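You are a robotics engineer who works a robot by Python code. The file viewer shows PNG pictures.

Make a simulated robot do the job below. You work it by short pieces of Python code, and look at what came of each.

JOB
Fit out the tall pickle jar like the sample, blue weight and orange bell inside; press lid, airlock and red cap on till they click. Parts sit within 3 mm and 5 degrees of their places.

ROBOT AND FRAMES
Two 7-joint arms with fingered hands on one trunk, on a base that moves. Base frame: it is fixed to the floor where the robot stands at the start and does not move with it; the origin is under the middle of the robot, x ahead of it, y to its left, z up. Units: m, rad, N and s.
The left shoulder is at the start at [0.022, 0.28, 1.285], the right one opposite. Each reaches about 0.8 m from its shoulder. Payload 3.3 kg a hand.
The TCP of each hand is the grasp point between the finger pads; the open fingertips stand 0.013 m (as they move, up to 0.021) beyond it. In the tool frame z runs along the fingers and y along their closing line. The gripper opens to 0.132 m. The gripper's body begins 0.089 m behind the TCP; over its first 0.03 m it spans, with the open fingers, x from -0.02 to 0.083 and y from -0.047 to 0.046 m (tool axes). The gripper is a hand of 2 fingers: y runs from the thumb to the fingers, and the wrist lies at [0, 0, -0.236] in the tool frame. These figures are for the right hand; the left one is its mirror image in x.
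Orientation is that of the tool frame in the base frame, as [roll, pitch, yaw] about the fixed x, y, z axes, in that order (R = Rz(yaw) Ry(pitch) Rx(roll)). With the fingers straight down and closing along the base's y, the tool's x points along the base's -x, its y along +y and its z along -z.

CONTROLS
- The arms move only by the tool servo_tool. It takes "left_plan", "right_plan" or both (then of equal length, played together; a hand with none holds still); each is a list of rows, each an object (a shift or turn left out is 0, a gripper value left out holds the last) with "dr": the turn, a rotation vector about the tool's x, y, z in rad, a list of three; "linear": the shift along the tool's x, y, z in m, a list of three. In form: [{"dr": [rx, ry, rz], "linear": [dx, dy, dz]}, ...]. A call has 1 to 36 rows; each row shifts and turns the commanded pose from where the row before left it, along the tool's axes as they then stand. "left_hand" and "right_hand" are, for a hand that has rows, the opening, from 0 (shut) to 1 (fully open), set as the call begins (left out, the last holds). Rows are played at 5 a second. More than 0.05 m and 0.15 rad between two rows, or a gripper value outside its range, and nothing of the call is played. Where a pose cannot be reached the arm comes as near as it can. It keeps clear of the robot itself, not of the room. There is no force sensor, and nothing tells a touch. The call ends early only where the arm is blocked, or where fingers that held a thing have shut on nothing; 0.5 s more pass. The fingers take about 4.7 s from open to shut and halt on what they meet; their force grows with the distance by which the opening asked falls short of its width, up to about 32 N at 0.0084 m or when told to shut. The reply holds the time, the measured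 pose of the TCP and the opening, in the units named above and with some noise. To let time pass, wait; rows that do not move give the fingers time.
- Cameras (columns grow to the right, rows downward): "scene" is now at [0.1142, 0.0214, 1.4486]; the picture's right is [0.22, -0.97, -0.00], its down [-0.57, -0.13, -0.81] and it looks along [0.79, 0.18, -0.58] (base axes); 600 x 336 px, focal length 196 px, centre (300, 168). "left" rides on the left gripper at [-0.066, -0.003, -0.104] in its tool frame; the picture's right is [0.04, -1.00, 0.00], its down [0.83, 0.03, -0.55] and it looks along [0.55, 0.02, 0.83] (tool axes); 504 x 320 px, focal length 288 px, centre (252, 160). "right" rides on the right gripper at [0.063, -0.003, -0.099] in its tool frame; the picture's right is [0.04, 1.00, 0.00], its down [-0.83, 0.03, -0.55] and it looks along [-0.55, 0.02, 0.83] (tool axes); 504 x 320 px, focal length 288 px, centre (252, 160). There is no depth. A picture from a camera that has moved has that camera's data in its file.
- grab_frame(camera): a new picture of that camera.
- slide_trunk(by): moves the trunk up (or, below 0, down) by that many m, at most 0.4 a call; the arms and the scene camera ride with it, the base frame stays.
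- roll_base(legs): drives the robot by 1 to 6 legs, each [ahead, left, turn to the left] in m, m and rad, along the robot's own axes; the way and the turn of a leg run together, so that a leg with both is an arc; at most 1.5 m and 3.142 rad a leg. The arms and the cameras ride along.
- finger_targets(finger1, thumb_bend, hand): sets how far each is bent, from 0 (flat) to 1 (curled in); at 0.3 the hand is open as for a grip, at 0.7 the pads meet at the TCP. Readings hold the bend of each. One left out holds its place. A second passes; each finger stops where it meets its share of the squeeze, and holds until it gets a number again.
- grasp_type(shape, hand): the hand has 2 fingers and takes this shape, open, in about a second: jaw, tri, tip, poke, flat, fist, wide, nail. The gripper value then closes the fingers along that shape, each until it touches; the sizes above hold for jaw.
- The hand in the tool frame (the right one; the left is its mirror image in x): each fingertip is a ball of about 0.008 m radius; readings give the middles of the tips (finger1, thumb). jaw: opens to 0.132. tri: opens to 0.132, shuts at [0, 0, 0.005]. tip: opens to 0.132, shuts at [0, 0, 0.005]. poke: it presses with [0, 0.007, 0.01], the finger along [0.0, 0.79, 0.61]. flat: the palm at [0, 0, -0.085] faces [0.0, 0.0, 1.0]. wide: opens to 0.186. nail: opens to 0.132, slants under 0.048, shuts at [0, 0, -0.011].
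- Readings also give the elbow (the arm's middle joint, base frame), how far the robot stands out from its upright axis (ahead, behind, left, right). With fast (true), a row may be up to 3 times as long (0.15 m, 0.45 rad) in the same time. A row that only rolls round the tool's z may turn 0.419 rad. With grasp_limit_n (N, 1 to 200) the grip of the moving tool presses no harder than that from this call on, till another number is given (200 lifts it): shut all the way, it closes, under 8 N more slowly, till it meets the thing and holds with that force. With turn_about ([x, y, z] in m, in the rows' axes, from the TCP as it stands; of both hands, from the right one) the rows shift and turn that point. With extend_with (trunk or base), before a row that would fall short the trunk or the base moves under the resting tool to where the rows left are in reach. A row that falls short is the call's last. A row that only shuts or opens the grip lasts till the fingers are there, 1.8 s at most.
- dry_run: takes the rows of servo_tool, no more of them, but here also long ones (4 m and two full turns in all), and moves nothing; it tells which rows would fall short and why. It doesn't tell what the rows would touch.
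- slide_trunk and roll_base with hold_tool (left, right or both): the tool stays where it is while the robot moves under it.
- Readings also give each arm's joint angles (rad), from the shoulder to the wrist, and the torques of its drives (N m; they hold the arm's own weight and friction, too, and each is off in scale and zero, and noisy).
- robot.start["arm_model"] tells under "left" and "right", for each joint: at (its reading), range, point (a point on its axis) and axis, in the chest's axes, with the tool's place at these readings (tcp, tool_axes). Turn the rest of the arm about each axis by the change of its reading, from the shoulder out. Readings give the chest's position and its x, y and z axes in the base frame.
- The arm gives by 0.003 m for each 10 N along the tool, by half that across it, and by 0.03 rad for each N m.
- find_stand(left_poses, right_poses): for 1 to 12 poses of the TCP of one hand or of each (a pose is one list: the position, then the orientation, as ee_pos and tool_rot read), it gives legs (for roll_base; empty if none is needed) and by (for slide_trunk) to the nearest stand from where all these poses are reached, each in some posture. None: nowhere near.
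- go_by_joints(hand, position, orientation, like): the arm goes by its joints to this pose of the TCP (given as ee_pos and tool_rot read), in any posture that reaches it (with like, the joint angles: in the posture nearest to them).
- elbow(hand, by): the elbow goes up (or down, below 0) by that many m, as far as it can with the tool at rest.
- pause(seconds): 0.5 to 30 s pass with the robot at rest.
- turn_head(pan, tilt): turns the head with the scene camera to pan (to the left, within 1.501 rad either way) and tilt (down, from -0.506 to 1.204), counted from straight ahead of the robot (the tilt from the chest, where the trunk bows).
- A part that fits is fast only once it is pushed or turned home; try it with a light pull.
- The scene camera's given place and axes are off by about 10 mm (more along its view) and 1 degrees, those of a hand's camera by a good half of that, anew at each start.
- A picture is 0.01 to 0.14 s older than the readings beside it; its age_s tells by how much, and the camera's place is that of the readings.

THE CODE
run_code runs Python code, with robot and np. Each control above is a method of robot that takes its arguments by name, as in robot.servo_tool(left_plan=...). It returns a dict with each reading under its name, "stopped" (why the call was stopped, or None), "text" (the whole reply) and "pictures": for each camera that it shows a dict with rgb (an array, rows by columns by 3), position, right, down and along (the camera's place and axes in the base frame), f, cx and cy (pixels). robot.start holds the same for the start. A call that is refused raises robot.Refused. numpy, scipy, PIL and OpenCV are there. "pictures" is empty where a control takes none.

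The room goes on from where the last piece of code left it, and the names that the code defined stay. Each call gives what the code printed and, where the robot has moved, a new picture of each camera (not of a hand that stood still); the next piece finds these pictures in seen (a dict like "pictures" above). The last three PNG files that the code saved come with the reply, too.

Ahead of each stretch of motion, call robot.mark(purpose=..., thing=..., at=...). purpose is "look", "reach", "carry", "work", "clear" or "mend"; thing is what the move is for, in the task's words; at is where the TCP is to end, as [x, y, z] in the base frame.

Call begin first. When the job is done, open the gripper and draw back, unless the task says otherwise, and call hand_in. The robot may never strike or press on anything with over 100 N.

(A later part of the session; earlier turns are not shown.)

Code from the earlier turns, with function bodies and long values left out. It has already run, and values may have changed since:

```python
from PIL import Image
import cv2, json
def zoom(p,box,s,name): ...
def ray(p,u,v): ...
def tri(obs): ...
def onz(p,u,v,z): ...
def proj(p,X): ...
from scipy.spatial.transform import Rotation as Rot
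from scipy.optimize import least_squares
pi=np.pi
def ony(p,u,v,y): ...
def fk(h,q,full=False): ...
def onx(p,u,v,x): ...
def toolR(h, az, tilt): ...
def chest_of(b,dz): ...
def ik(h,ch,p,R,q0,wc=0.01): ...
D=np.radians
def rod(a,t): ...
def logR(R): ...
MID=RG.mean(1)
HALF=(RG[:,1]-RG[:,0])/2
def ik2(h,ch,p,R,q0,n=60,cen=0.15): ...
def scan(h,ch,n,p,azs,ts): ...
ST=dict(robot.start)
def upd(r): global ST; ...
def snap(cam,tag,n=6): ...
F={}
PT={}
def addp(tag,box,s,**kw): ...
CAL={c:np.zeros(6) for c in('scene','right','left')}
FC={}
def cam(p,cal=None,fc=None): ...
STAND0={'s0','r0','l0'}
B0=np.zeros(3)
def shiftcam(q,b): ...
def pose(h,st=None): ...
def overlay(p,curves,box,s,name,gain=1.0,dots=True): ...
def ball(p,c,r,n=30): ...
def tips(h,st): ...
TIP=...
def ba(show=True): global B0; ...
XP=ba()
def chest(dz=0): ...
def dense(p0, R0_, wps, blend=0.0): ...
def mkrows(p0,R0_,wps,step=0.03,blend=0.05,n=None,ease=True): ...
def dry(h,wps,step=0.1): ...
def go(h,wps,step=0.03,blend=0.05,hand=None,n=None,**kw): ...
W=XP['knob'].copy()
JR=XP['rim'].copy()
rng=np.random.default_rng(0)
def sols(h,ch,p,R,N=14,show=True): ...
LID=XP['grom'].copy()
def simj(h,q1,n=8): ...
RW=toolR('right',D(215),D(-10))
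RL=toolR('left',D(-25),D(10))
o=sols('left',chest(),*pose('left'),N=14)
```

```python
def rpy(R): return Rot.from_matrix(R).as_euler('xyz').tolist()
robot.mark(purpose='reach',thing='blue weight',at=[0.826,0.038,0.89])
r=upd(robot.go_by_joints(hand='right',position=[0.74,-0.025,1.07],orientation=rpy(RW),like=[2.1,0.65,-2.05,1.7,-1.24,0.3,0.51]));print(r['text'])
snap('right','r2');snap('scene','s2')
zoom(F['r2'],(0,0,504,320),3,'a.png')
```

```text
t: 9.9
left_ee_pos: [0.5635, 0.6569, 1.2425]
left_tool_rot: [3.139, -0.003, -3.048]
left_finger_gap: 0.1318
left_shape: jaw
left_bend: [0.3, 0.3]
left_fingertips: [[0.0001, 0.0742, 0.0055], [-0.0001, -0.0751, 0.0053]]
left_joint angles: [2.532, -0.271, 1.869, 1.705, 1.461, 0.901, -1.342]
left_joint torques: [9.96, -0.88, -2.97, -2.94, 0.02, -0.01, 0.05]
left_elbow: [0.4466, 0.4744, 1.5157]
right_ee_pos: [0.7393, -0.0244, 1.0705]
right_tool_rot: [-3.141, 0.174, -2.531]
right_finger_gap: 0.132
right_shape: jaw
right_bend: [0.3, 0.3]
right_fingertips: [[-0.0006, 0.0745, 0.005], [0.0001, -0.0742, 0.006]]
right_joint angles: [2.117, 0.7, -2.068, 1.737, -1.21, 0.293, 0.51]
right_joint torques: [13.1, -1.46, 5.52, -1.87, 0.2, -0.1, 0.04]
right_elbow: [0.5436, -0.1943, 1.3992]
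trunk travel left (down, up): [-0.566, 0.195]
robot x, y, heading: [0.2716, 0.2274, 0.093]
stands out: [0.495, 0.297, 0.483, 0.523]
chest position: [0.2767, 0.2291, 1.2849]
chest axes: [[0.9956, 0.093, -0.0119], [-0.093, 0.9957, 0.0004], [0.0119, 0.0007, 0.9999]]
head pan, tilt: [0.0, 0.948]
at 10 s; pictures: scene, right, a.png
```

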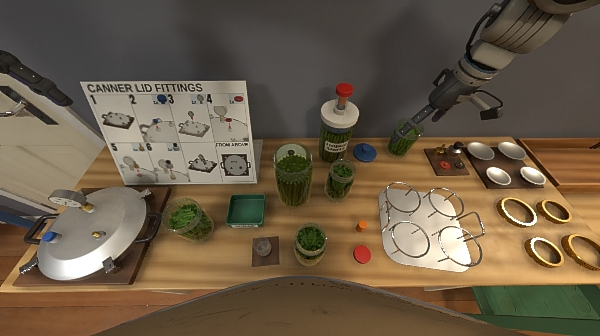

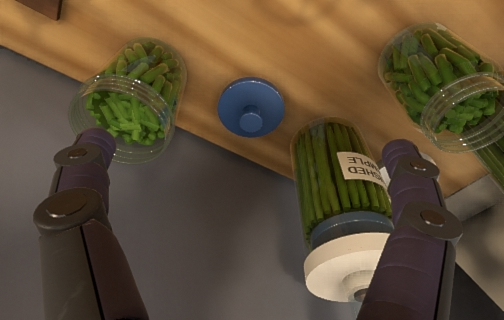

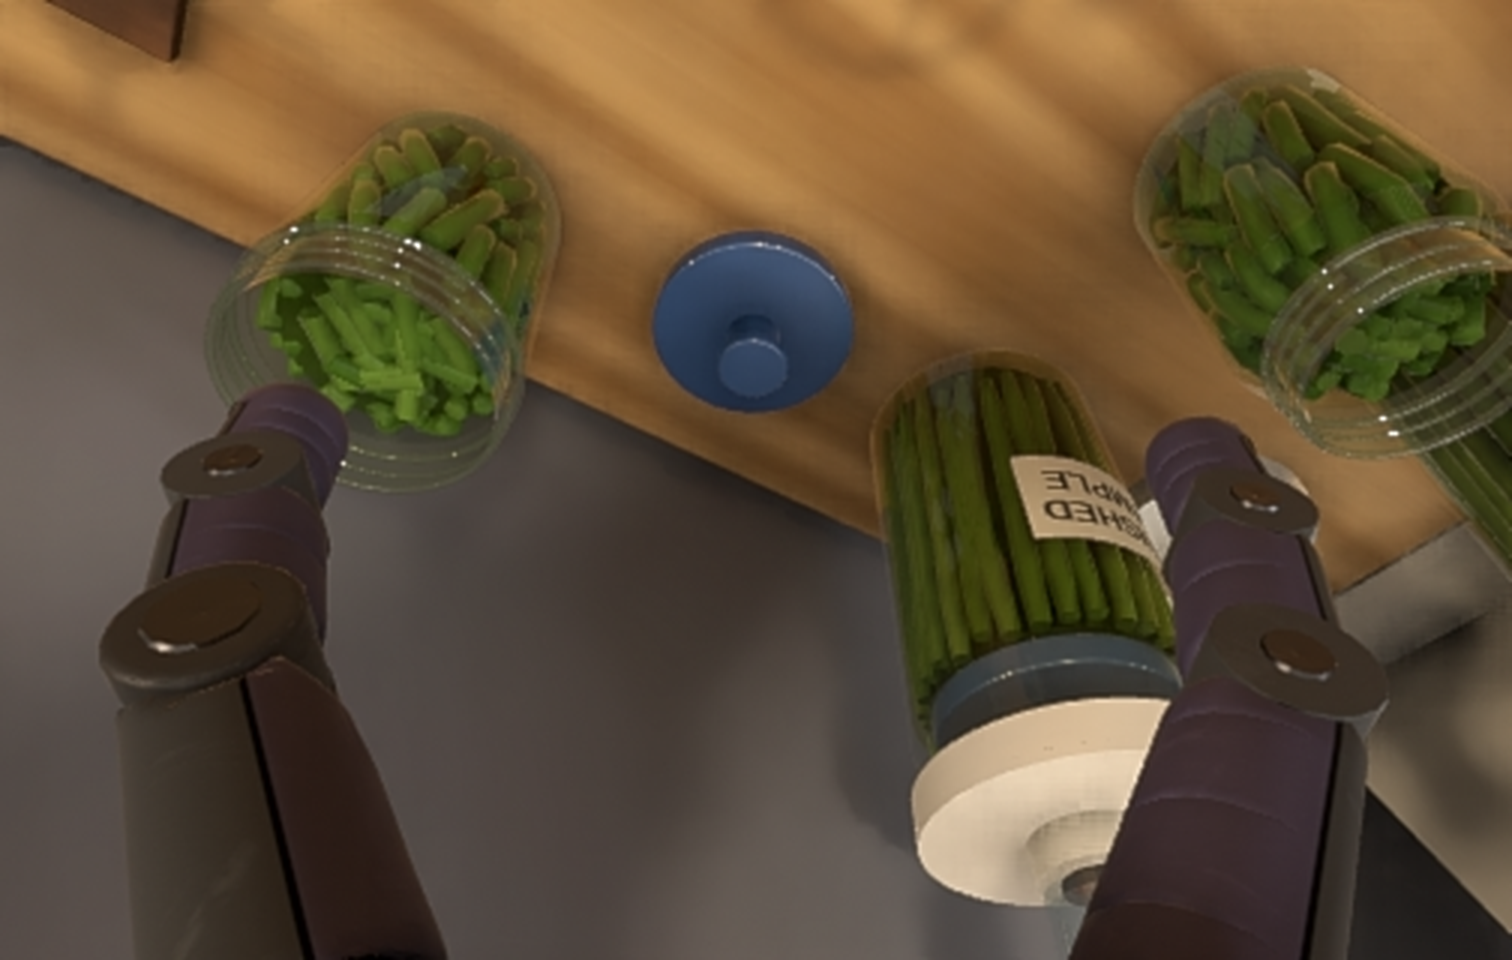

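```python
p=cam('r2')
for n in('knob','wdisc','sbFL'):print(n,proj(p,XP[n])*3)
addp('r2',(0,0),3,knob=(754,367),wdisc=(754,331),sbFL=(173,62))
def circ(c,r,n=48,R=None):
    t=np.linspace(0,2*pi,n,endpoint=False);X=np.stack([r*np.cos(t),r*np.sin(t),0*t],1)
    if R is not None:X=X@R.T
    return np.array(c)+X
XP=ba(False)
for n in('knob','wdisc','rim','grom','scap','slid','tBR'):print(n,XP[n])
p=cam('r2');overlay(p,[circ(XP['knob'],.0125,20),circ(XP['wdisc'],.039),circ(XP['slid'],.052)],(200,60,420,320),4,'a.png')
W=XP['knob'].copy()
dry('right',[(W+[-.012,-.01,.06],RW),(W+[0,0,-.005],RW)],0.03)
```

```text
knob [750.3882 368.7322]
wdisc [751.9278 330.029 ]
sbFL [169.5314  61.0899]
scene [ 0.0052  0.015   0.0059 -0.0043  0.0061  0.0121] [0.0015 0.0013 0.0007 0.0025 0.002  0.0016]
right [ 0.0016  0.     -0.018   0.0085  0.0023  0.0008] [0.0007 0.0006 0.0008 0.0022 0.0021 0.002 ]
left [ 0.0026  0.0028 -0.0045  0.0016  0.0068  0.0057] [0.0009 0.0008 0.0008 0.0041 0.004  0.003 ]
B0 [-0.0001 -0.0008 -0.0002] [0.0011 0.0013 0.0018]
knob [0.8241 0.0386 0.8957]
wdisc [0.8239 0.0383 0.8703]
rim [0.6482 0.2721 1.0349]
grom [0.787  0.2964 0.8894]
scap [0.8068 0.1562 1.1248]
slid [0.808  0.1559 1.0525]
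tBR [ 0.9576 -0.5365  0.8582]
8 every row is in reach
right fingertips at the last pose, as now bent (base frame): [[0.783, 0.099, 0.885], [0.868, -0.022, 0.885]]
at 10 s; pictures: scene, a.png
```

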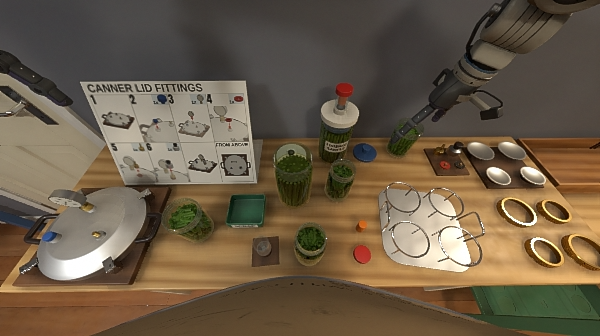

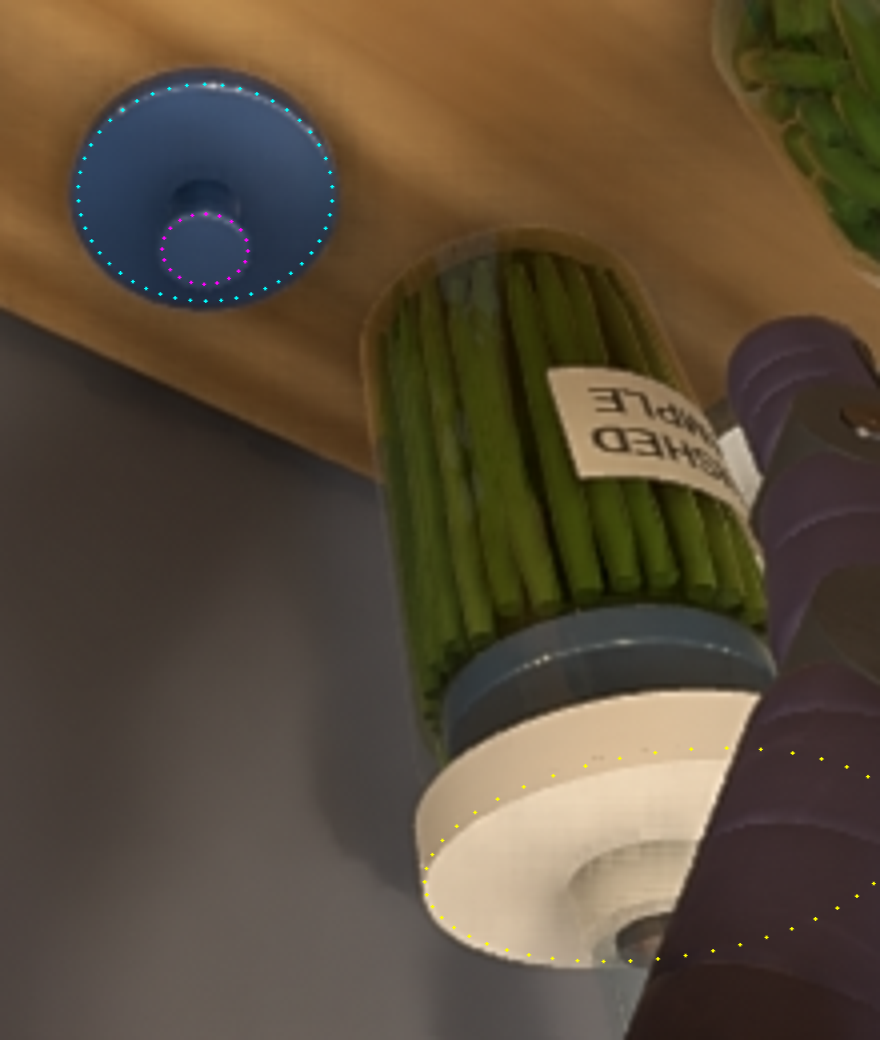

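```python
r=go('right',[(np.array([0.79,0.022,1.0]),RW),(W+[-.007,-.005,.045],RW)],hand=0.38,n=14)
print(ST['right_fingertips'],ST['right_bend'])
snap('right','r3');snap('scene','s3')
p=cam('r3');overlay(p,[circ(XP['knob'],.013,30),circ(XP['wdisc'],.04)]+[ball(p,c,0.008) for c in tips('right',ST)],(0,0,504,320),3,'a.png',1.3)
```

```text
right 14 rows; pos [0.8191 0.0322 0.9396] err mm [ 2.  -1.4 -1.1] rot err [-0.0019  0.0017 -0.0004] gap 0.05 q [1.719, 0.347, -2.133, 1.143, -0.976, 0.269, 0.361] chest [0.2772, 0.2294, 1.2837]
[[0.0, 0.0327, 0.0052], [0.0003, -0.0331, 0.0038]] [0.55, 0.55]
at 13 s; pictures: scene, right, a.png
```

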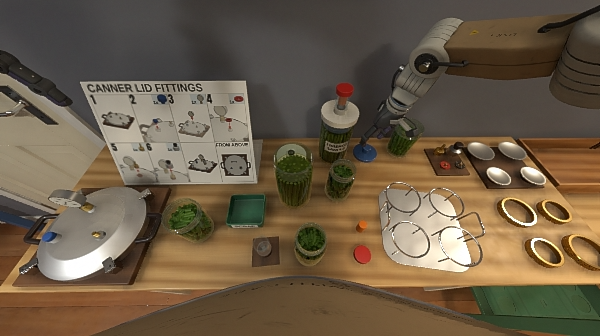

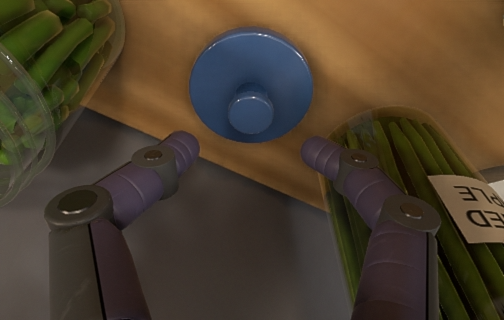

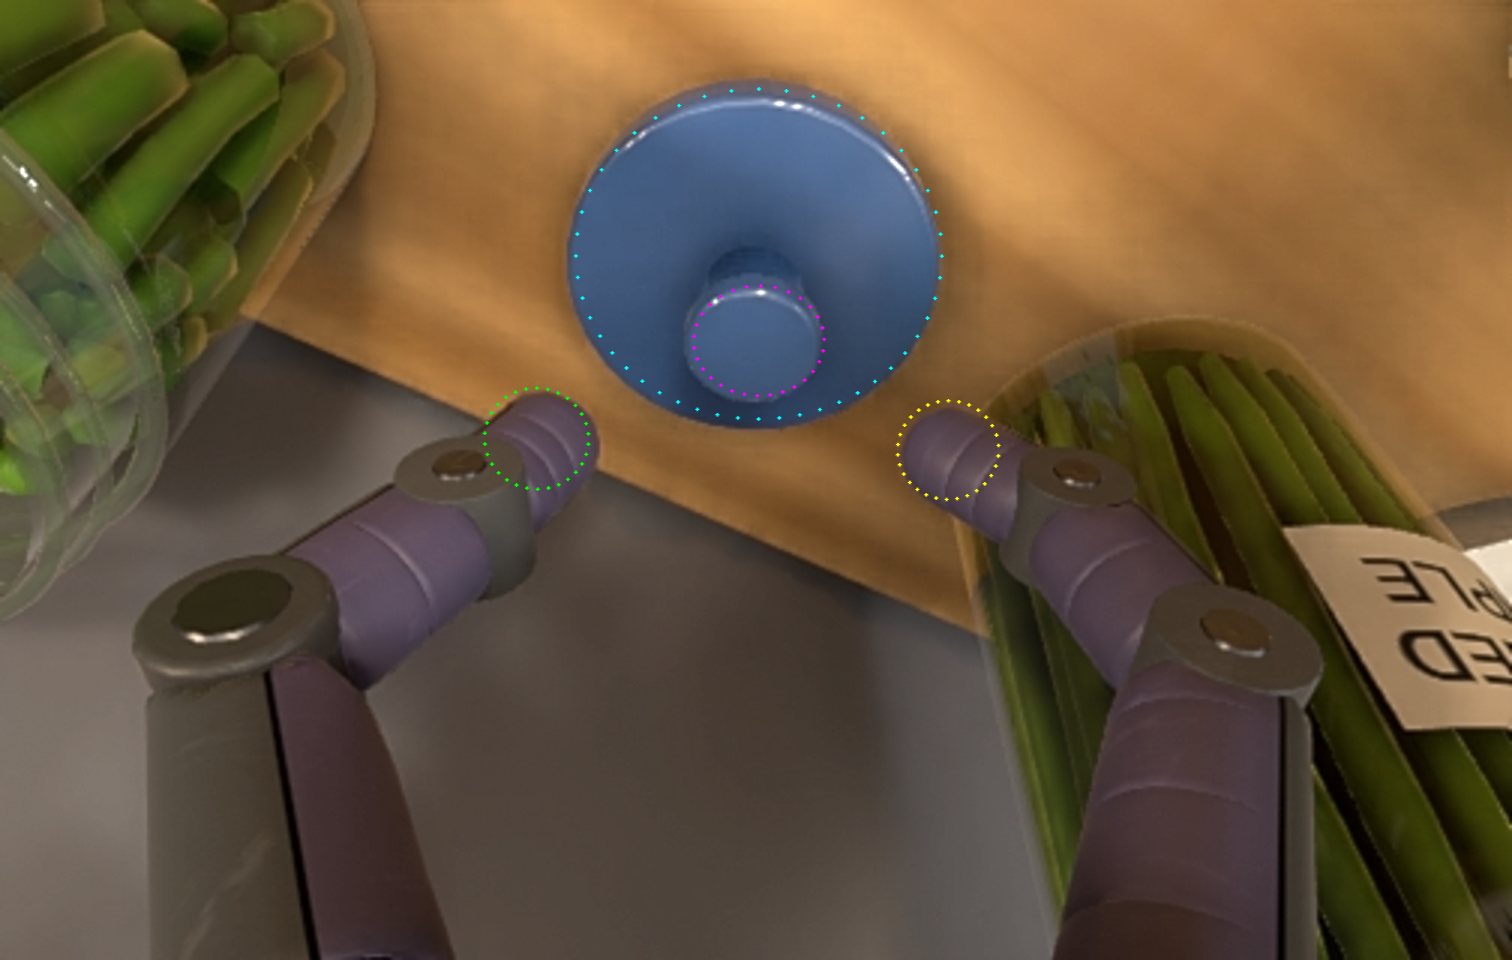

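```python
def toolcam(tag):
    p=cam(tag);T,R=pose(p['cam'],p['st']);q=dict(p);q['position']=R.T@(p['position']-T)
    for k in('right','down','along'):q[k]=R.T@p[k]
    return q
tc=toolcam('r3');print(tc['position'])
for uv,x in [((1076,470),.0095),((1236,630),.011),((459,463),.0105),((234,598),.012)]: print(onx(tc,uv[0]/3,uv[1]/3,x))
addp('r3',(0,0),3,knob=(753.5,346),wdisc=(754,266))
TIP+=[('r3','right',0,(951/3,454/3),1.5),('r3','right',1,(547/3,443/3),1.5)]
XP=ba(False)
for n in('knob','wdisc','rim','grom','scap','slid','tBR'):print(n,XP[n])
zoom(F['r3'],(180,20,330,160),8,'a.png')
c=XP['slid'].copy()
p=cam('r2');overlay(p,[circ([c[0],c[1],1.0],.040),circ([c[0],c[1],1.012],.040),circ([c[0],c[1],0.858],.046),circ([c[0],c[1],1.036],.052)],(280,100,420,320),5,'b.png')
c=XP['rim'];p=cam('s3');overlay(p,[circ(c,.046,24),circ([c[0],c[1],1.0],.040,24),circ([c[0],c[1],0.858],.046,24)],(265,135,325,215),12,'c.png',1.3)
```

```text
[ 0.0708 -0.0019 -0.1147]
[ 0.0095  0.045  -0.015 ]
[ 0.011   0.0509 -0.0481]
[ 0.0105 -0.0372 -0.0201]
[ 0.012  -0.0511 -0.0488]
scene [ 0.0049  0.015   0.0059 -0.0043  0.0072  0.0124] [0.0014 0.0013 0.0007 0.0023 0.0019 0.0016]
right [ 0.0015 -0.0002 -0.0179  0.0085  0.0002  0.0012] [0.0005 0.0005 0.0008 0.0017 0.0017 0.0019]
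left [ 0.0027  0.003  -0.0044  0.0034  0.0062  0.0066] [0.0009 0.0008 0.0008 0.0041 0.0039 0.0029]
B0 [-0.0009 -0.0009 -0.0003] [0.001  0.0013 0.0018]
knob [0.8258 0.0383 0.8944]
wdisc [0.8227 0.0359 0.8706]
rim [0.6487 0.2719 1.0341]
grom [0.7881 0.2961 0.8877]
scap [0.8076 0.1556 1.1241]
slid [0.8088 0.1553 1.0517]
tBR [ 0.9578 -0.5389  0.8577]
at 13 s; pictures: a.png, b.png, c.png
```

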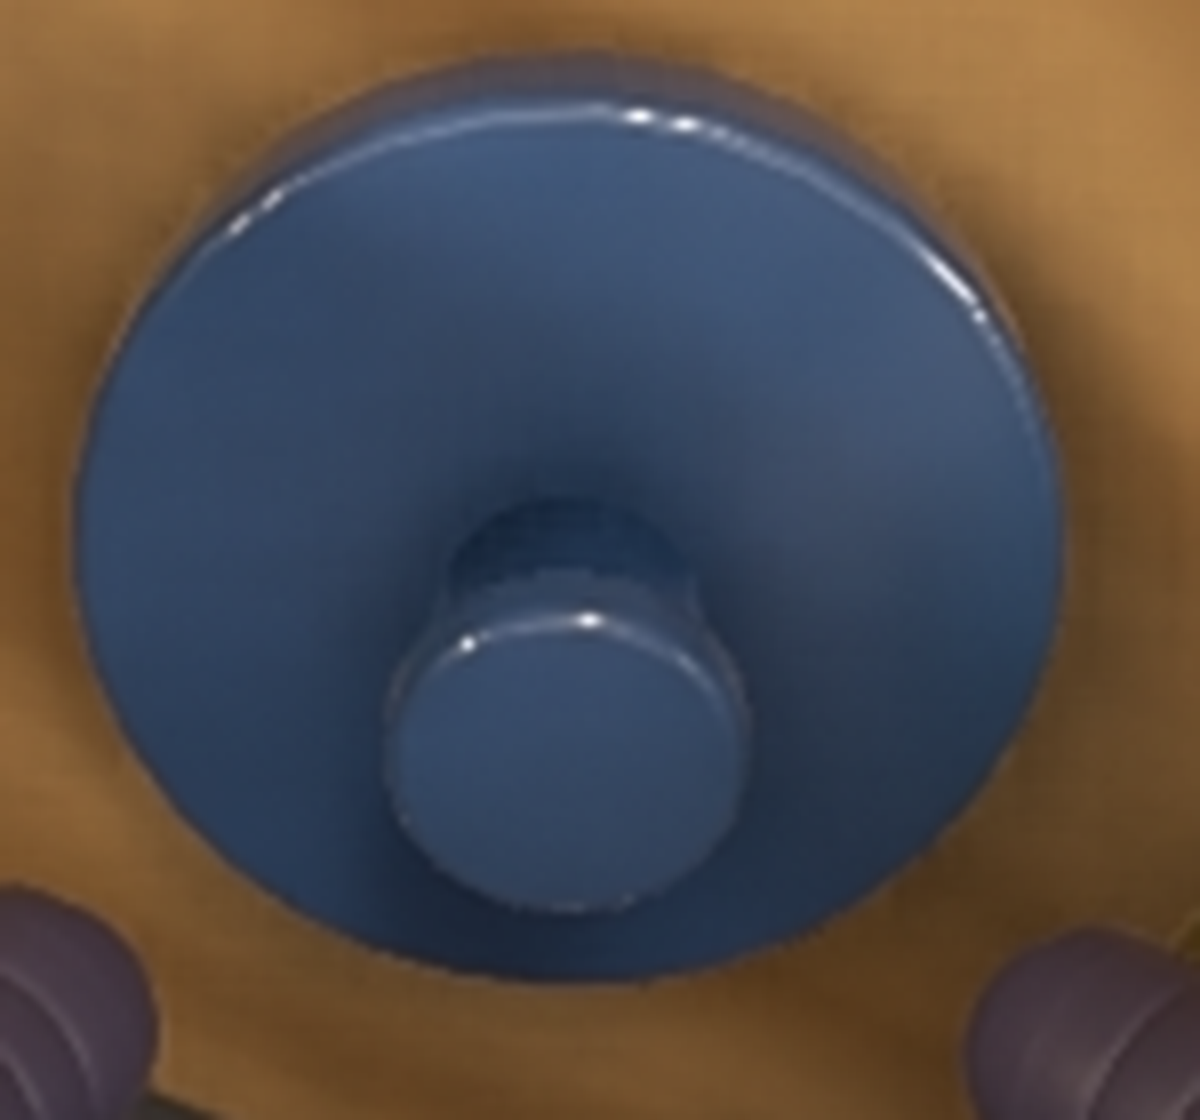

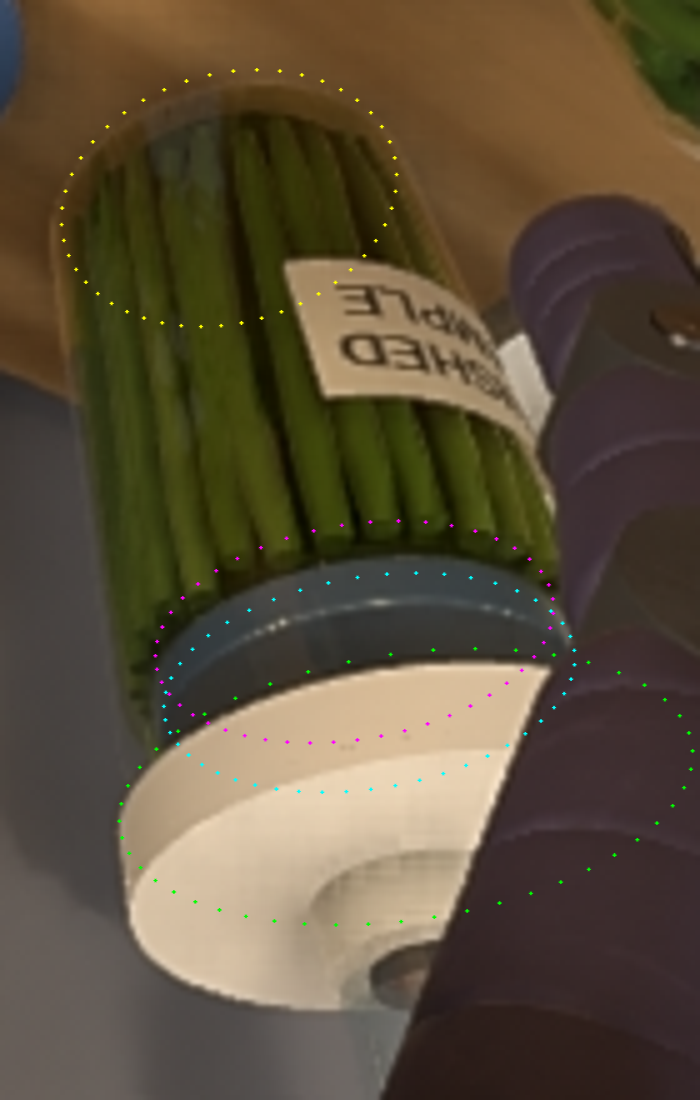

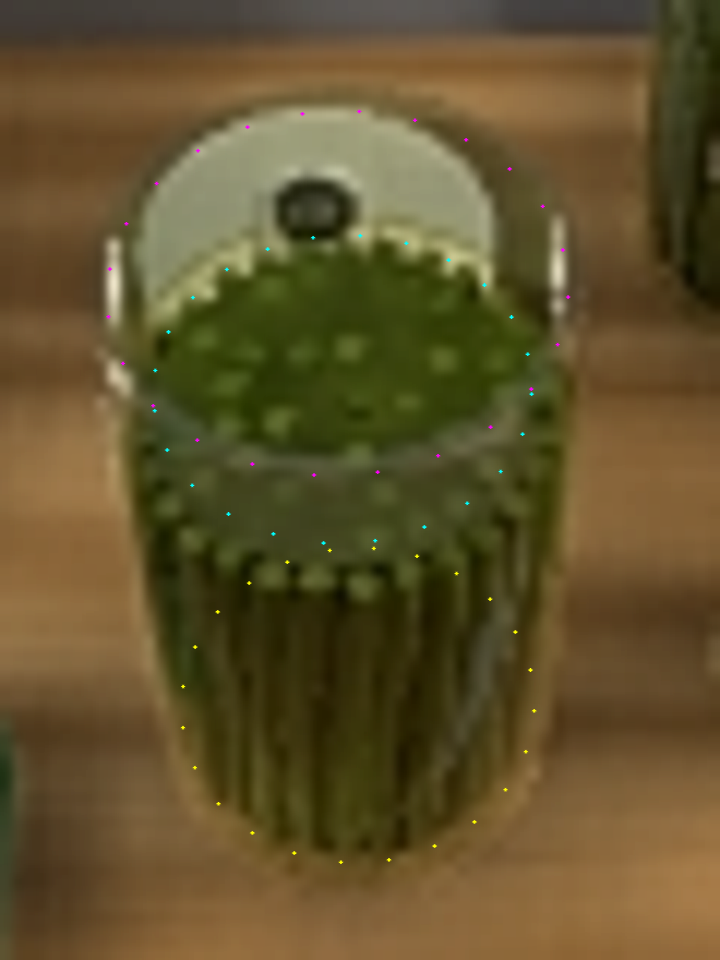

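```python
from scipy.ndimage import map_coordinates, gaussian_filter1d
V={};PRI={};OBS={};HELD={}
def par(n,v,sd=0.01): V[n]=float(v);PRI[n]=(float(v),sd)
def inst(n,x,y,z=None,tilt=None,sd=0.01):
    par(n+'.x',x,sd);par(n+'.y',y,sd)
    if z is not None: par(n+'.z',z,sd)
    if tilt: par(n+'.a',0,tilt);par(n+'.b',0,tilt)
def shape(n,r,h=None):
    par(n+'.r',r,0.003)
    if h is not None: par(n+'.h',h,0.005)
def iframe(i,tag=None,V=V):
    c=np.array([V[i+'.x'],V[i+'.y'],V.get(i+'.z',V['zt'])])
    R=cv2.Rodrigues(np.array([V[i+'.a'],V[i+'.b'],0.]))[0] if i+'.a' in V else np.eye(3)
    if i in HELD:
        h,T0,Rr=HELD[i];T,Rt=TP(tag,h) if tag else pose(h);M=Rt@Rr.T;c=T+M@(c-T0);R=M@R
    return c,R
_tp={}
def TP(tag,h):
    if (tag,h) not in _tp: _tp[tag,h]=pose(h,F[tag]['st'])
    return _tp[tag,h]
def cdef(i,s,tag=None,V=V):
    c,R=iframe(i,tag,V);return c+R[:,2]*V.get(s+'.h',0),R,V[s+'.r']
def cres(p,c,R,r,uv):
    M=np.stack([p['right']/p['f'],p['down']/p['f'],p['along']],1);M=R.T@M;o=R.T@(p['position']-c)
    d=np.c_[uv-[p['cx'],p['cy']],np.ones(len(uv))]@M.T
    t=-o[2]/d[:,2];X=o[:2]+d[:,:2]*t[:,None];rho=np.linalg.norm(X,axis=1);n=X/rho[:,None]
    g=[(n*(t[:,None]*(M[:2,k]-d[:,:2]*(M[2,k]/d[:,2])[:,None]))).sum(1) for k in(0,1)]
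    return (rho-r)/np.hypot(*g)
def edges(tag,i,s,rngs=((-180,180),),w=3,sig=0.35,mode='edge',thr=3,sp=2.0,pol=0,ch=None):
    p=cam(tag);c,R,r=cdef(i,s,tag);o=R.T@(p['position']-c);a0=np.arctan2(o[1],o[0])
    rp=r*p['f']/np.linalg.norm(o);out=[];img=p['rgb'].astype(float)
    if ch is not None: img=(img@np.array(ch))[:,:,None]
    for lo,hi in rngs:
        for a in a0+D(np.linspace(lo,hi,max(3,int(D(hi-lo)*rp/sp)),endpoint=False)):
            f=lambda a,r:proj(p,c+R@[r*np.cos(a),r*np.sin(a),0])
            u=f(a,r);t=f(a+1e-3,r)-u;n=np.array([t[1],-t[0]])/np.linalg.norm(t)
            if n@(f(a,r*1.01)-u)<0:n=-n
            if not(w+1<u[0]<2*p['cx']-w-1 and w+1<u[1]<2*p['cy']-w-1):continue
            ss=np.arange(-w-2,w+2.01,0.1);t=t/np.linalg.norm(t)
            pr=np.mean([[map_coordinates(img[:,:,k],(u+ss[:,None]*n+tt*t-0.5)[:,::-1].T,order=1,mode='nearest') for k in range(img.shape[2])] for tt in(-0.8,0,0.8)],0)
            if mode=='edge':
                g=gaussian_filter1d(pr,6,axis=1,order=1)*10;g=np.linalg.norm(g,axis=0) if pol==0 else pol*g.sum(0)/np.sqrt(len(g))
            else: g=(-1 if mode=='bright' else 1)*gaussian_filter1d(pr-pr.mean(),7,axis=1,order=2).mean(0)*100
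            g=g[20:-20];k=g.argmax()
            if 0<k<len(g)-1 and g[k]>thr: out.append(u+ss[20+k]*n)
    if out: OBS[tag,i,s]=(np.array(out),sig*max(1,np.sqrt(len(out)/16)))
    return len(out)
def manual(tag,i,s,box,sc,pts,sig=0.5): OBS[tag,i,s]=(np.array(pts,float)/sc+box[:2],sig)
def fit(free=None,show=True):
    # free=None: everything, with cameras; else a list of name prefixes
    full=free is None
    keys=[k for k in V if full or any(k.startswith(f) for f in free)]
    obs={k:v for k,v in OBS.items() if full or any(a.startswith(k[1]+'.') or a.startswith(k[2]+'.') for a in keys)}
    names=[n for n in PT if len(PT[n])>1] if full else []
    cs=['scene','right','left'];tags=sorted({t for n in names for t in PT[n]}|{k[0] for k in obs})
    nk=len(keys);x0=[V[k] for k in keys];ki={k:j for j,k in enumerate(keys)}
    if full:
        X0=[XP[n] if n in XP else tri([(cam(t),*uv) for t,uv in PT[n].items()])[0] for n in names]
        x0=np.r_[x0,np.concatenate([CAL[c] for c in cs]),np.concatenate([FC.get(t,np.zeros(6)) for t in tags]),np.ravel(X0)]
        TPs=[tips(h,F[t]['st'])[i] for t,h,i,uv,sg in TIP]
    x0=np.array(x0);o1=nk+18;o2=o1+6*len(tags)
    cm0={t:cam(t) for t in tags};dep=[]
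    def cidx(t): 
        if not full:return []
        a=nk+6*cs.index(F[t]['cam']);l=list(range(a,a+6))
        if t in tags:b=o1+6*tags.index(t);l+=list(range(b,b+6))
        return l
    def f(x,mk=False):
        v=dict(V);v.update(zip(keys,x));r=[]
        def add(a,d):
            a=np.atleast_1d(a);r.append(a)
            if mk: dep.append((len(a),d()))
        for j,k in enumerate(keys): add((x[j]-PRI[k][0])/PRI[k][1],lambda:[j])
        cm=cm0
        if full:
            cal={c:x[nk+6*i:nk+6*i+6] for i,c in enumerate(cs)};fc=x[o1:o2].reshape(-1,6);X=x[o2:].reshape(-1,3)
            cm={t:cam(F[t],cal[F[t]['cam']],fc[i]) for i,t in enumerate(tags)}
            for j,n in enumerate(names):
                for t,uv in PT[n].items(): add((proj(cm[t],X[j])-uv)/0.35,lambda:cidx(t)+[o2+3*j,o2+3*j+1,o2+3*j+2])
            for (t,h,i,uv,sg),c in zip(TIP,TPs): add((proj(cam(F[t],cal[F[t]['cam']]),c)-uv)/sg,lambda:cidx(t))
            for i,c in enumerate(cs): add(cal[c]/(np.array([.008,.008,.03,.012,.012,.012])*(1 if c=='scene' else .6)),lambda:list(range(nk+6*i,nk+6*i+6)))
            for i,t in enumerate(tags): add(fc[i]/np.array([.0003]*3+[.0008]*3)/(3 if t in STAND0 else 1),lambda:list(range(o1+6*i,o1+6*i+6)))
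        for (t,i,s),(uv,sg) in obs.items():
            add(cres(cm[t],*cdef(i,s,t,v),uv)/sg,lambda:cidx(t)+[ki[k] for k in keys if k.startswith(i+'.') or k.startswith(s+'.') or k=='zt'])
        return np.concatenate(r)
    m=len(f(x0,True));Sp=np.zeros((m,len(x0)),bool);a=0
    for n,d in dep: Sp[a:a+n,d]=1;a+=n
    from scipy.optimize._numdiff import approx_derivative,group_columns
    from scipy.sparse import csc_matrix
    Sps=csc_matrix(Sp);gr=group_columns(Sps)
    jac=lambda x:approx_derivative(f,x,method='2-point',abs_step=1e-7,sparsity=(Sps,gr)).toarray()
    s=least_squares(f,x0,jac=jac,loss='soft_l1',f_scale=1.0 if not full else 1.5,x_scale=0.01,max_nfev=40,ftol=1e-6)
    sd=np.sqrt(np.diag(np.linalg.pinv(s.jac.T@s.jac)));x=s.x
    V.update(zip(keys,map(float,x)))
    if full:
        for i,c in enumerate(cs): CAL[c]=x[nk+6*i:nk+6*i+6];print(c,CAL[c],sd[nk+6*i:nk+6*i+6])
        for i,t in enumerate(tags): FC[t]=x[o1+6*i:o1+6*i+6]
        XP.update(zip(names,x[o2:].reshape(-1,3)))
    if show:
        print('; '.join('%s %.4f(%.1f)'%(k,V[k],sd[j]*1000) for j,k in enumerate(keys)))
        print('res',' '.join('%s/%s/%s:%.2f'%(*k,np.median(np.abs(cres(cam(k[0]),*cdef(k[1],k[2],k[0]),uv)))) for k,(uv,sg) in obs.items() if not full or np.median(np.abs(cres(cam(k[0]),*cdef(k[1],k[2],k[0]),uv)))>0.25))
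def show(tag,items=None,box=None,s=None,name='a.png',gain=1.2,pts=True,mar=12,n=40):
    p=cam(tag)
    if items is None: items=[k[1:] for k in OBS if k[0]==tag]
    cv=[]
    for i,sh in items:
        c,R,r=cdef(i,sh,tag);cv.append(circ(c,r,n,R))
    if box is None:
        uv=np.vstack([proj(p,X) for X in cv]);lo=np.maximum(uv.min(0)-mar,0).astype(int);hi=np.minimum(uv.max(0)+mar,[2*p['cx'],2*p['cy']]).astype(int);box=tuple(int(a) for a in(*lo,*hi))
    if s is None: s=int(max(2,min(14,1000/max(box[2]-box[0],box[3]-box[1]))))
    overlay(p,cv,box,s,name,gain);print(name,tag,box,s)
    if pts:
        im=np.array(Image.open(name))
        for k,(uv,_) in OBS.items():
            if k[0]==tag:
                for a in (uv-box[:2])*s: cv2.circle(im,(int(a[0]),int(a[1])),1,(255,255,255),-1)
        Image.fromarray(im).save(name)
for n in('wdisc','knob','slid','rim'):PT.pop(n,None)
par('zt',0.858)
inst('W',0.825,0.038);shape('wb',0.0405);shape('wt',0.0405,0.009);shape('wk',0.0138,0.035)
inst('S',0.812,0.158);inst('SW',0.812,0.158,1.002);inst('SL',0.812,0.158,1.035);shape('lb',0.053);shape('lt',0.053,0.016)
inst('J',0.649,0.272);shape('jr',0.048,0.178);shape('jb',0.048,0.002)
inst('L',0.788,0.296)
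for it in range(2):
    w=4 if it==0 else 2
    for t in('r1','r2','r3','s1'):
        edges(t,'W','wt',[(95,265)],w);edges(t,'W','wb',[(-80,80)],w,ch=[-1,0,1])
    edges('r3','W','wk',[(110,250)],2,thr=1.5)
    edges('s1','SL','lt',[(80,140),(220,280)],2);edges('s1','SL','lb',[(-70,70)],2)
    edges('s0','SL','lt',[(80,140),(220,280)],2);edges('s0','SL','lb',[(-70,70)],2)
    edges('r2','SL','lt',[(-160,10)],w);edges('r2','SL','lb',[(-70,15)],w)
    fit()
show('r3',name='a.png');show('r2',name='b.png');show('s1',name='c.png')
```

```text
scene [ 0.006   0.0161  0.0058 -0.0018  0.0056  0.0119] [0.0014 0.0013 0.0007 0.0024 0.0019 0.0016]
right [ 0.0012 -0.0003 -0.0178  0.0086  0.0016  0.0009] [0.0005 0.0004 0.0008 0.0017 0.0016 0.0017]
left [ 0.0025  0.0029 -0.0044  0.003   0.0074  0.0063] [0.0009 0.0008 0.0008 0.004  0.0036 0.003 ]
zt 0.8621(1.0); W.x 0.8251(0.7); W.y 0.0374(0.5); wb.r 0.0399(0.2); wt.r 0.0406(0.2); wt.h 0.0098(0.5); wk.r 0.0134(0.3); wk.h 0.0340(0.9); S.x 0.8120(10.0); S.y 0.1580(10.0); SW.x 0.8120(10.0); SW.y 0.1580(10.0); SW.z 1.0020(10.0); SL.x 0.8081(0.9); SL.y 0.1561(0.7); SL.z 1.0384(0.8); lb.r 0.0517(0.7); lt.r 0.0524(0.3); lt.h 0.0156(0.5); J.x 0.6490(10.0); J.y 0.2720(10.0); jr.r 0.0480(3.0); jr.h 0.1780(5.0); jb.r 0.0480(3.0); jb.h 0.0020(5.0); L.x 0.7880(10.0); L.y 0.2960(10.0)
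res r2/W/wb:0.32 r2/SL/lt:0.27 r2/SL/lb:0.40
scene [ 0.006   0.0162  0.0058 -0.0014  0.0059  0.0117] [0.0014 0.0012 0.0007 0.0024 0.0019 0.0016]
right [ 0.0013 -0.0004 -0.0179  0.0079  0.0012  0.0003] [0.0005 0.0004 0.0008 0.0017 0.0016 0.0017]
left [ 0.0024  0.003  -0.0044  0.0036  0.0079  0.0066] [0.0009 0.0008 0.0008 0.004  0.0036 0.003 ]
zt 0.8625(1.0); W.x 0.8251(0.7); W.y 0.0373(0.6); wb.r 0.0399(0.2); wt.r 0.0405(0.2); wt.h 0.0101(0.5); wk.r 0.0133(0.3); wk.h 0.0341(0.6); S.x 0.8120(10.0); S.y 0.1580(10.0); SW.x 0.8120(10.0); SW.y 0.1580(10.0); SW.z 1.0020(10.0); SL.x 0.8092(0.9); SL.y 0.1559(0.7); SL.z 1.0387(0.8); lb.r 0.0526(0.7); lt.r 0.0523(0.3); lt.h 0.0152(0.5); J.x 0.6490(10.0); J.y 0.2720(10.0); jr.r 0.0480(3.0); jr.h 0.1780(5.0); jb.r 0.0480(3.0); jb.h 0.0020(5.0); L.x 0.7880(10.0); L.y 0.2960(10.0)
res r2/W/wb:0.31 r3/W/wb:0.34
a.png r3 (176, 14, 325, 155) 6
b.png r2 (205, 65, 439, 314) 4
c.png s1 (308, 87, 388, 174) 11
at 13 s; pictures: a.png, b.png, c.png
```

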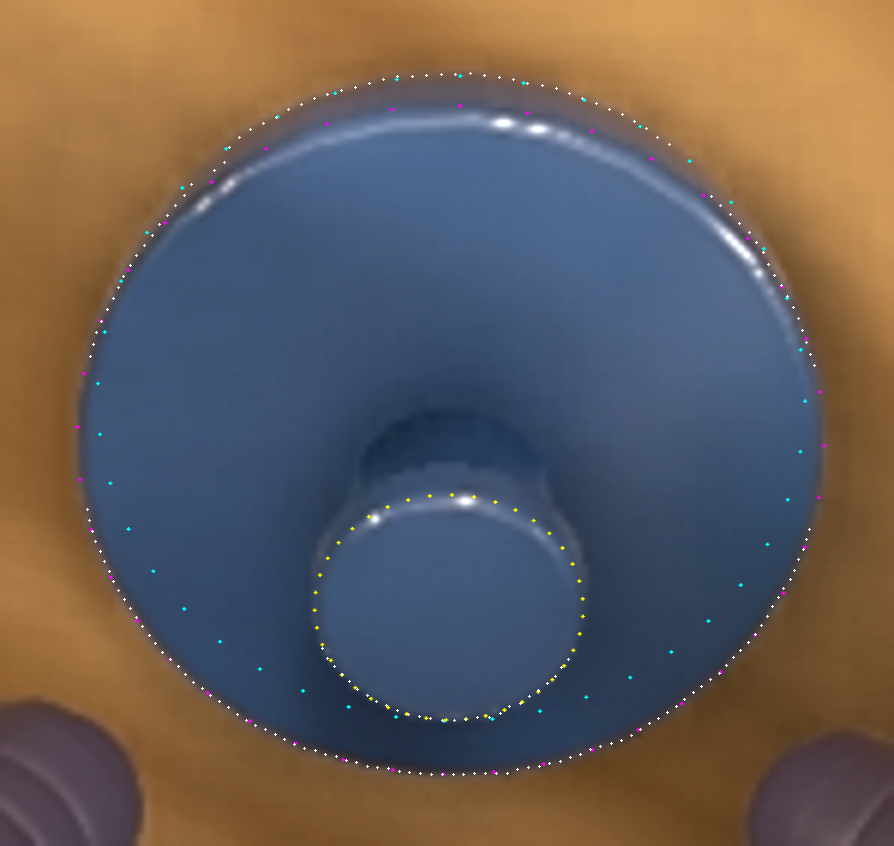

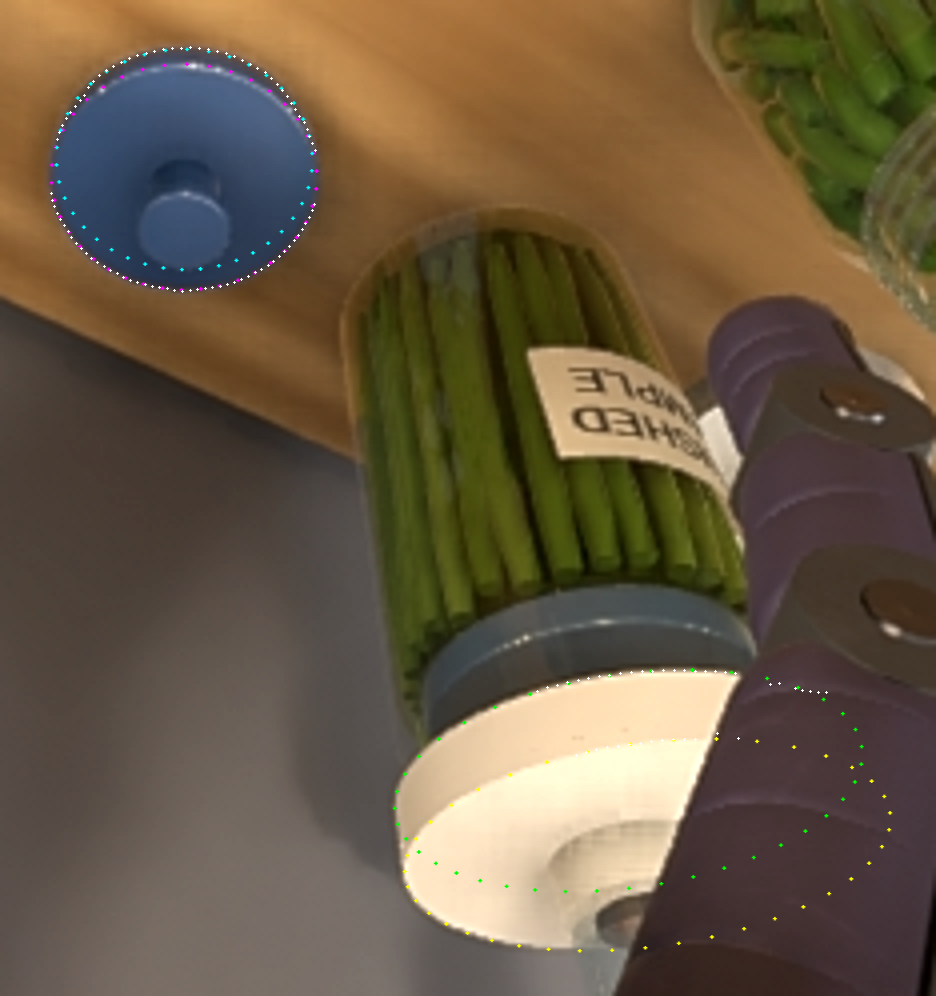

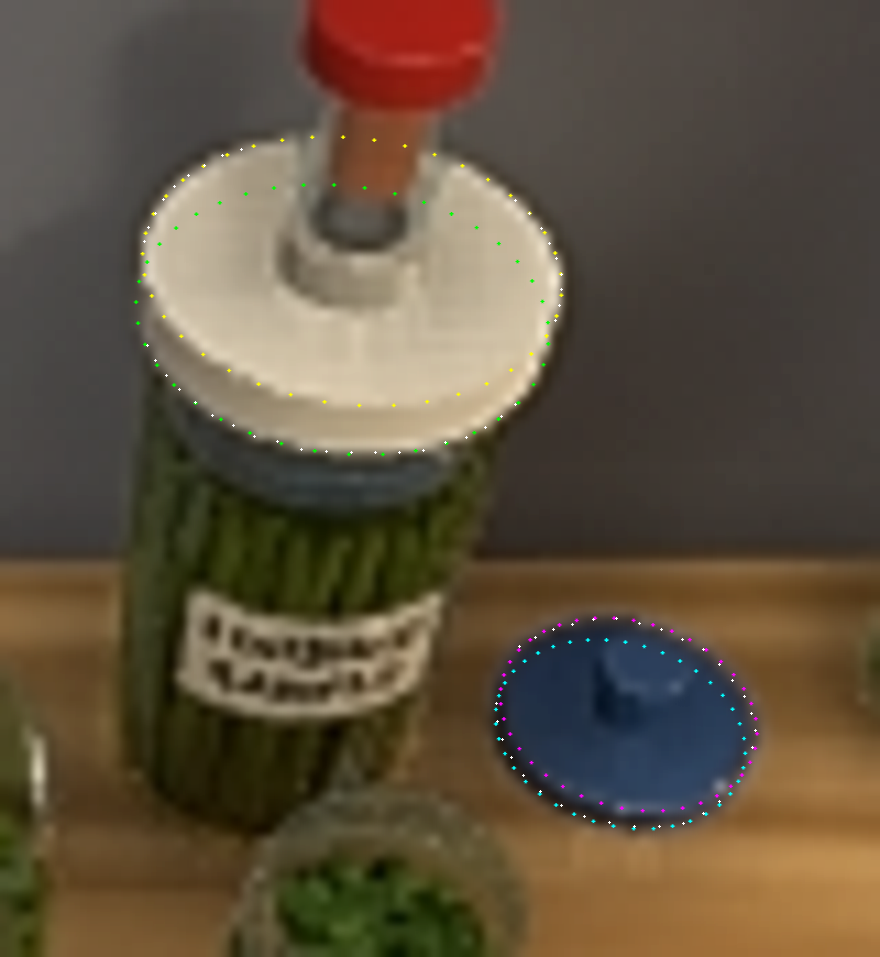

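```python
def enh(tag,box,s,name,lo=1,hi=99.5,gam=1.0):
    a=F[tag]['rgb'][box[1]:box[3],box[0]:box[2]].astype(float);l,h=np.percentile(a,[lo,hi]);a=np.clip((a-l)/(h-l),0,1)**gam*255
    Image.fromarray(a.astype(np.uint8)).resize((a.shape[1]*s,a.shape[0]*s),Image.BICUBIC).save(name)
edges('r2','SL','lb',[(-5,75)],2);edges('r2','SL','lt',[(0,155)],2)
V['SW.x'],V['SW.y']=V['SL.x'],V['SL.y'];V['SW.z']=1.007
edges('r2','SW','wb',[(-30,60)],3,ch=[0,0,1]);fit(['SW.z'])
manual('s3','J','jr',(265,135),12,[(330,88),(200,125),(470,125),(103,280),(578,290),(330,472),(200,444),(480,434)])
manual('s3','J','jb',(265,135),12,[(350,882),(240,845),(470,845),(185,780),(540,770)])
manual('s0','J','jr',(200,110),8,[(500,355),(385,425),(598,415),(420,375),(570,375)])
manual('r1','J','jb',(0,0),3,[(1378,385),(1410,335),(1450,302),(1500,286)])
fit(['J.','jr.','jb.r'])
show('s0',[('J','jr'),('J','jb')],name='a.png',gain=1.6);show('s3',name='b.png',gain=1.5)
```

```text
SW.z 1.0073(0.1)
res r2/SW/wb:0.32
J.x 0.6433(0.9); J.y 0.2708(0.6); jr.r 0.0471(0.5); jr.h 0.1832(1.4); jb.r 0.0477(0.7)
res s3/J/jr:0.18 s3/J/jb:0.07 s0/J/jr:0.21 r1/J/jb:0.32
a.png s0 (235, 143, 290, 219) 13
b.png s3 (260, 130, 325, 220) 11
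at 13 s; pictures: a.png, b.png
```

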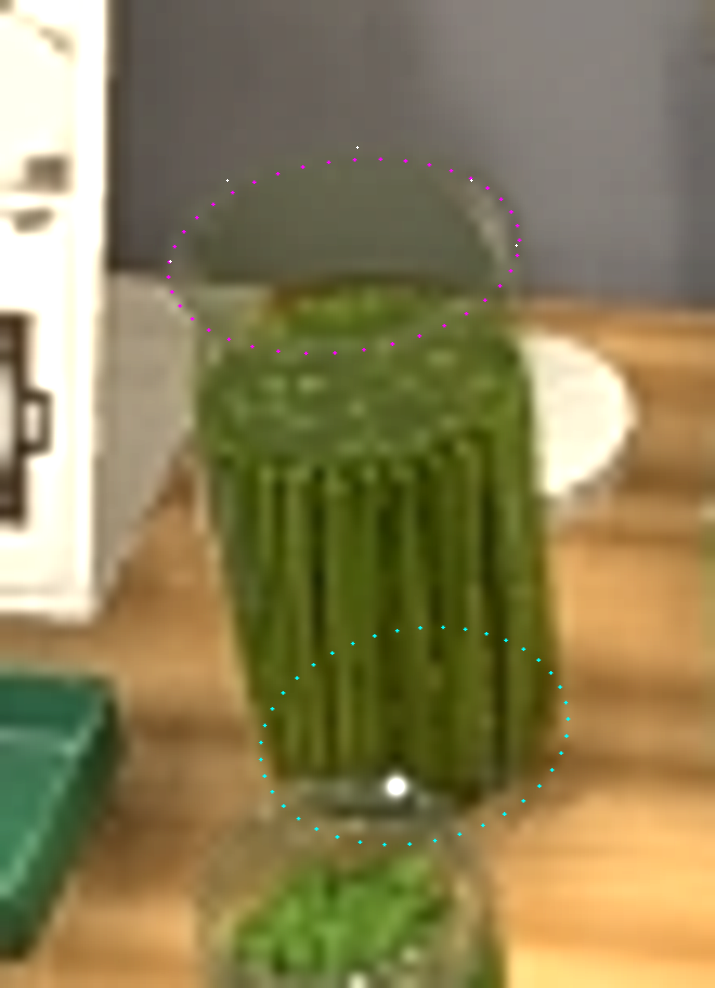

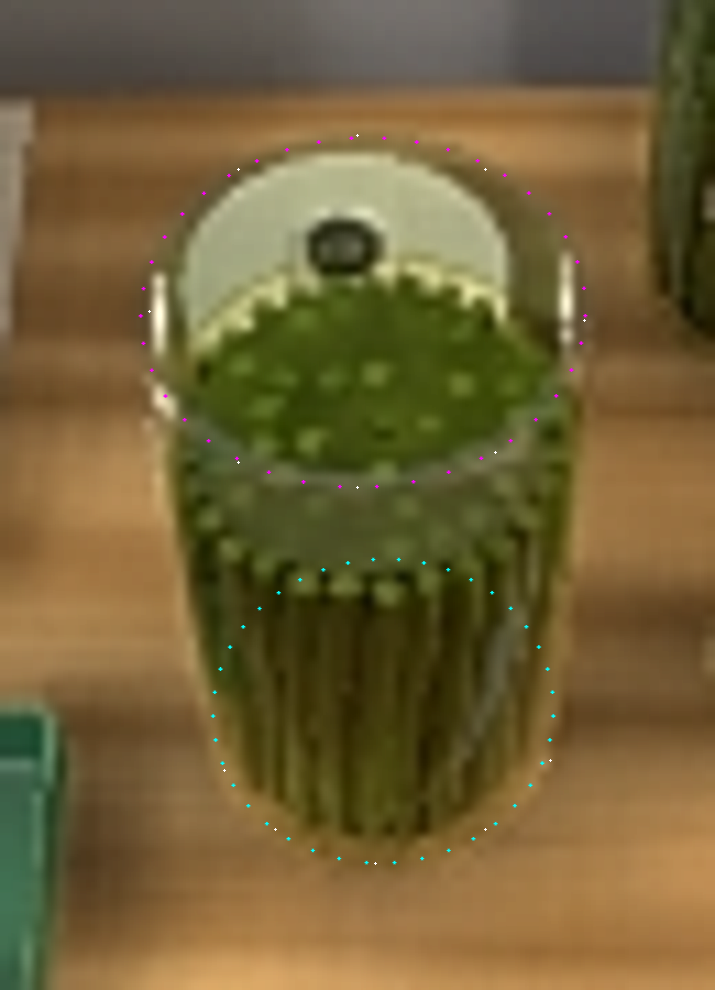

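```python
G=np.array([V['W.x'],V['W.y'],0.8925]);T=G-RW@[0,0,0.0045]
r=go('right',[(T,RW)],hand=0.31,step=0.014)
snap('right','r4')
for it in range(2):
    edges('r4','W','wb',[(-75,75)],3,ch=[-1,0,1]);edges('r4','W','wk',[(120,240)],3,thr=1.5)
p=cam('r4');overlay(p,[circ(cdef('W',s)[0],V[s+'.r']) for s in('wb','wt','wk')]+[ball(p,c,0.008) for c in tips('right',ST)],(100,30,404,260),4,'a.png',1.5)
print(tips('right',ST))
```

```text
right 5 rows; pos [0.8233 0.0397 0.8961] err mm [-1.1  2.8 -0.8] rot err [-0.0008  0.0001 -0.0004] gap 0.0403 q [1.613, 0.297, -2.15, 1.03, -0.909, 0.255, 0.332] chest [0.2771, 0.2295, 1.2837]
[array([0.8079, 0.0635, 0.8907]), array([0.8405, 0.0158, 0.8906])]
at 15 s; pictures: scene, right, a.png
```

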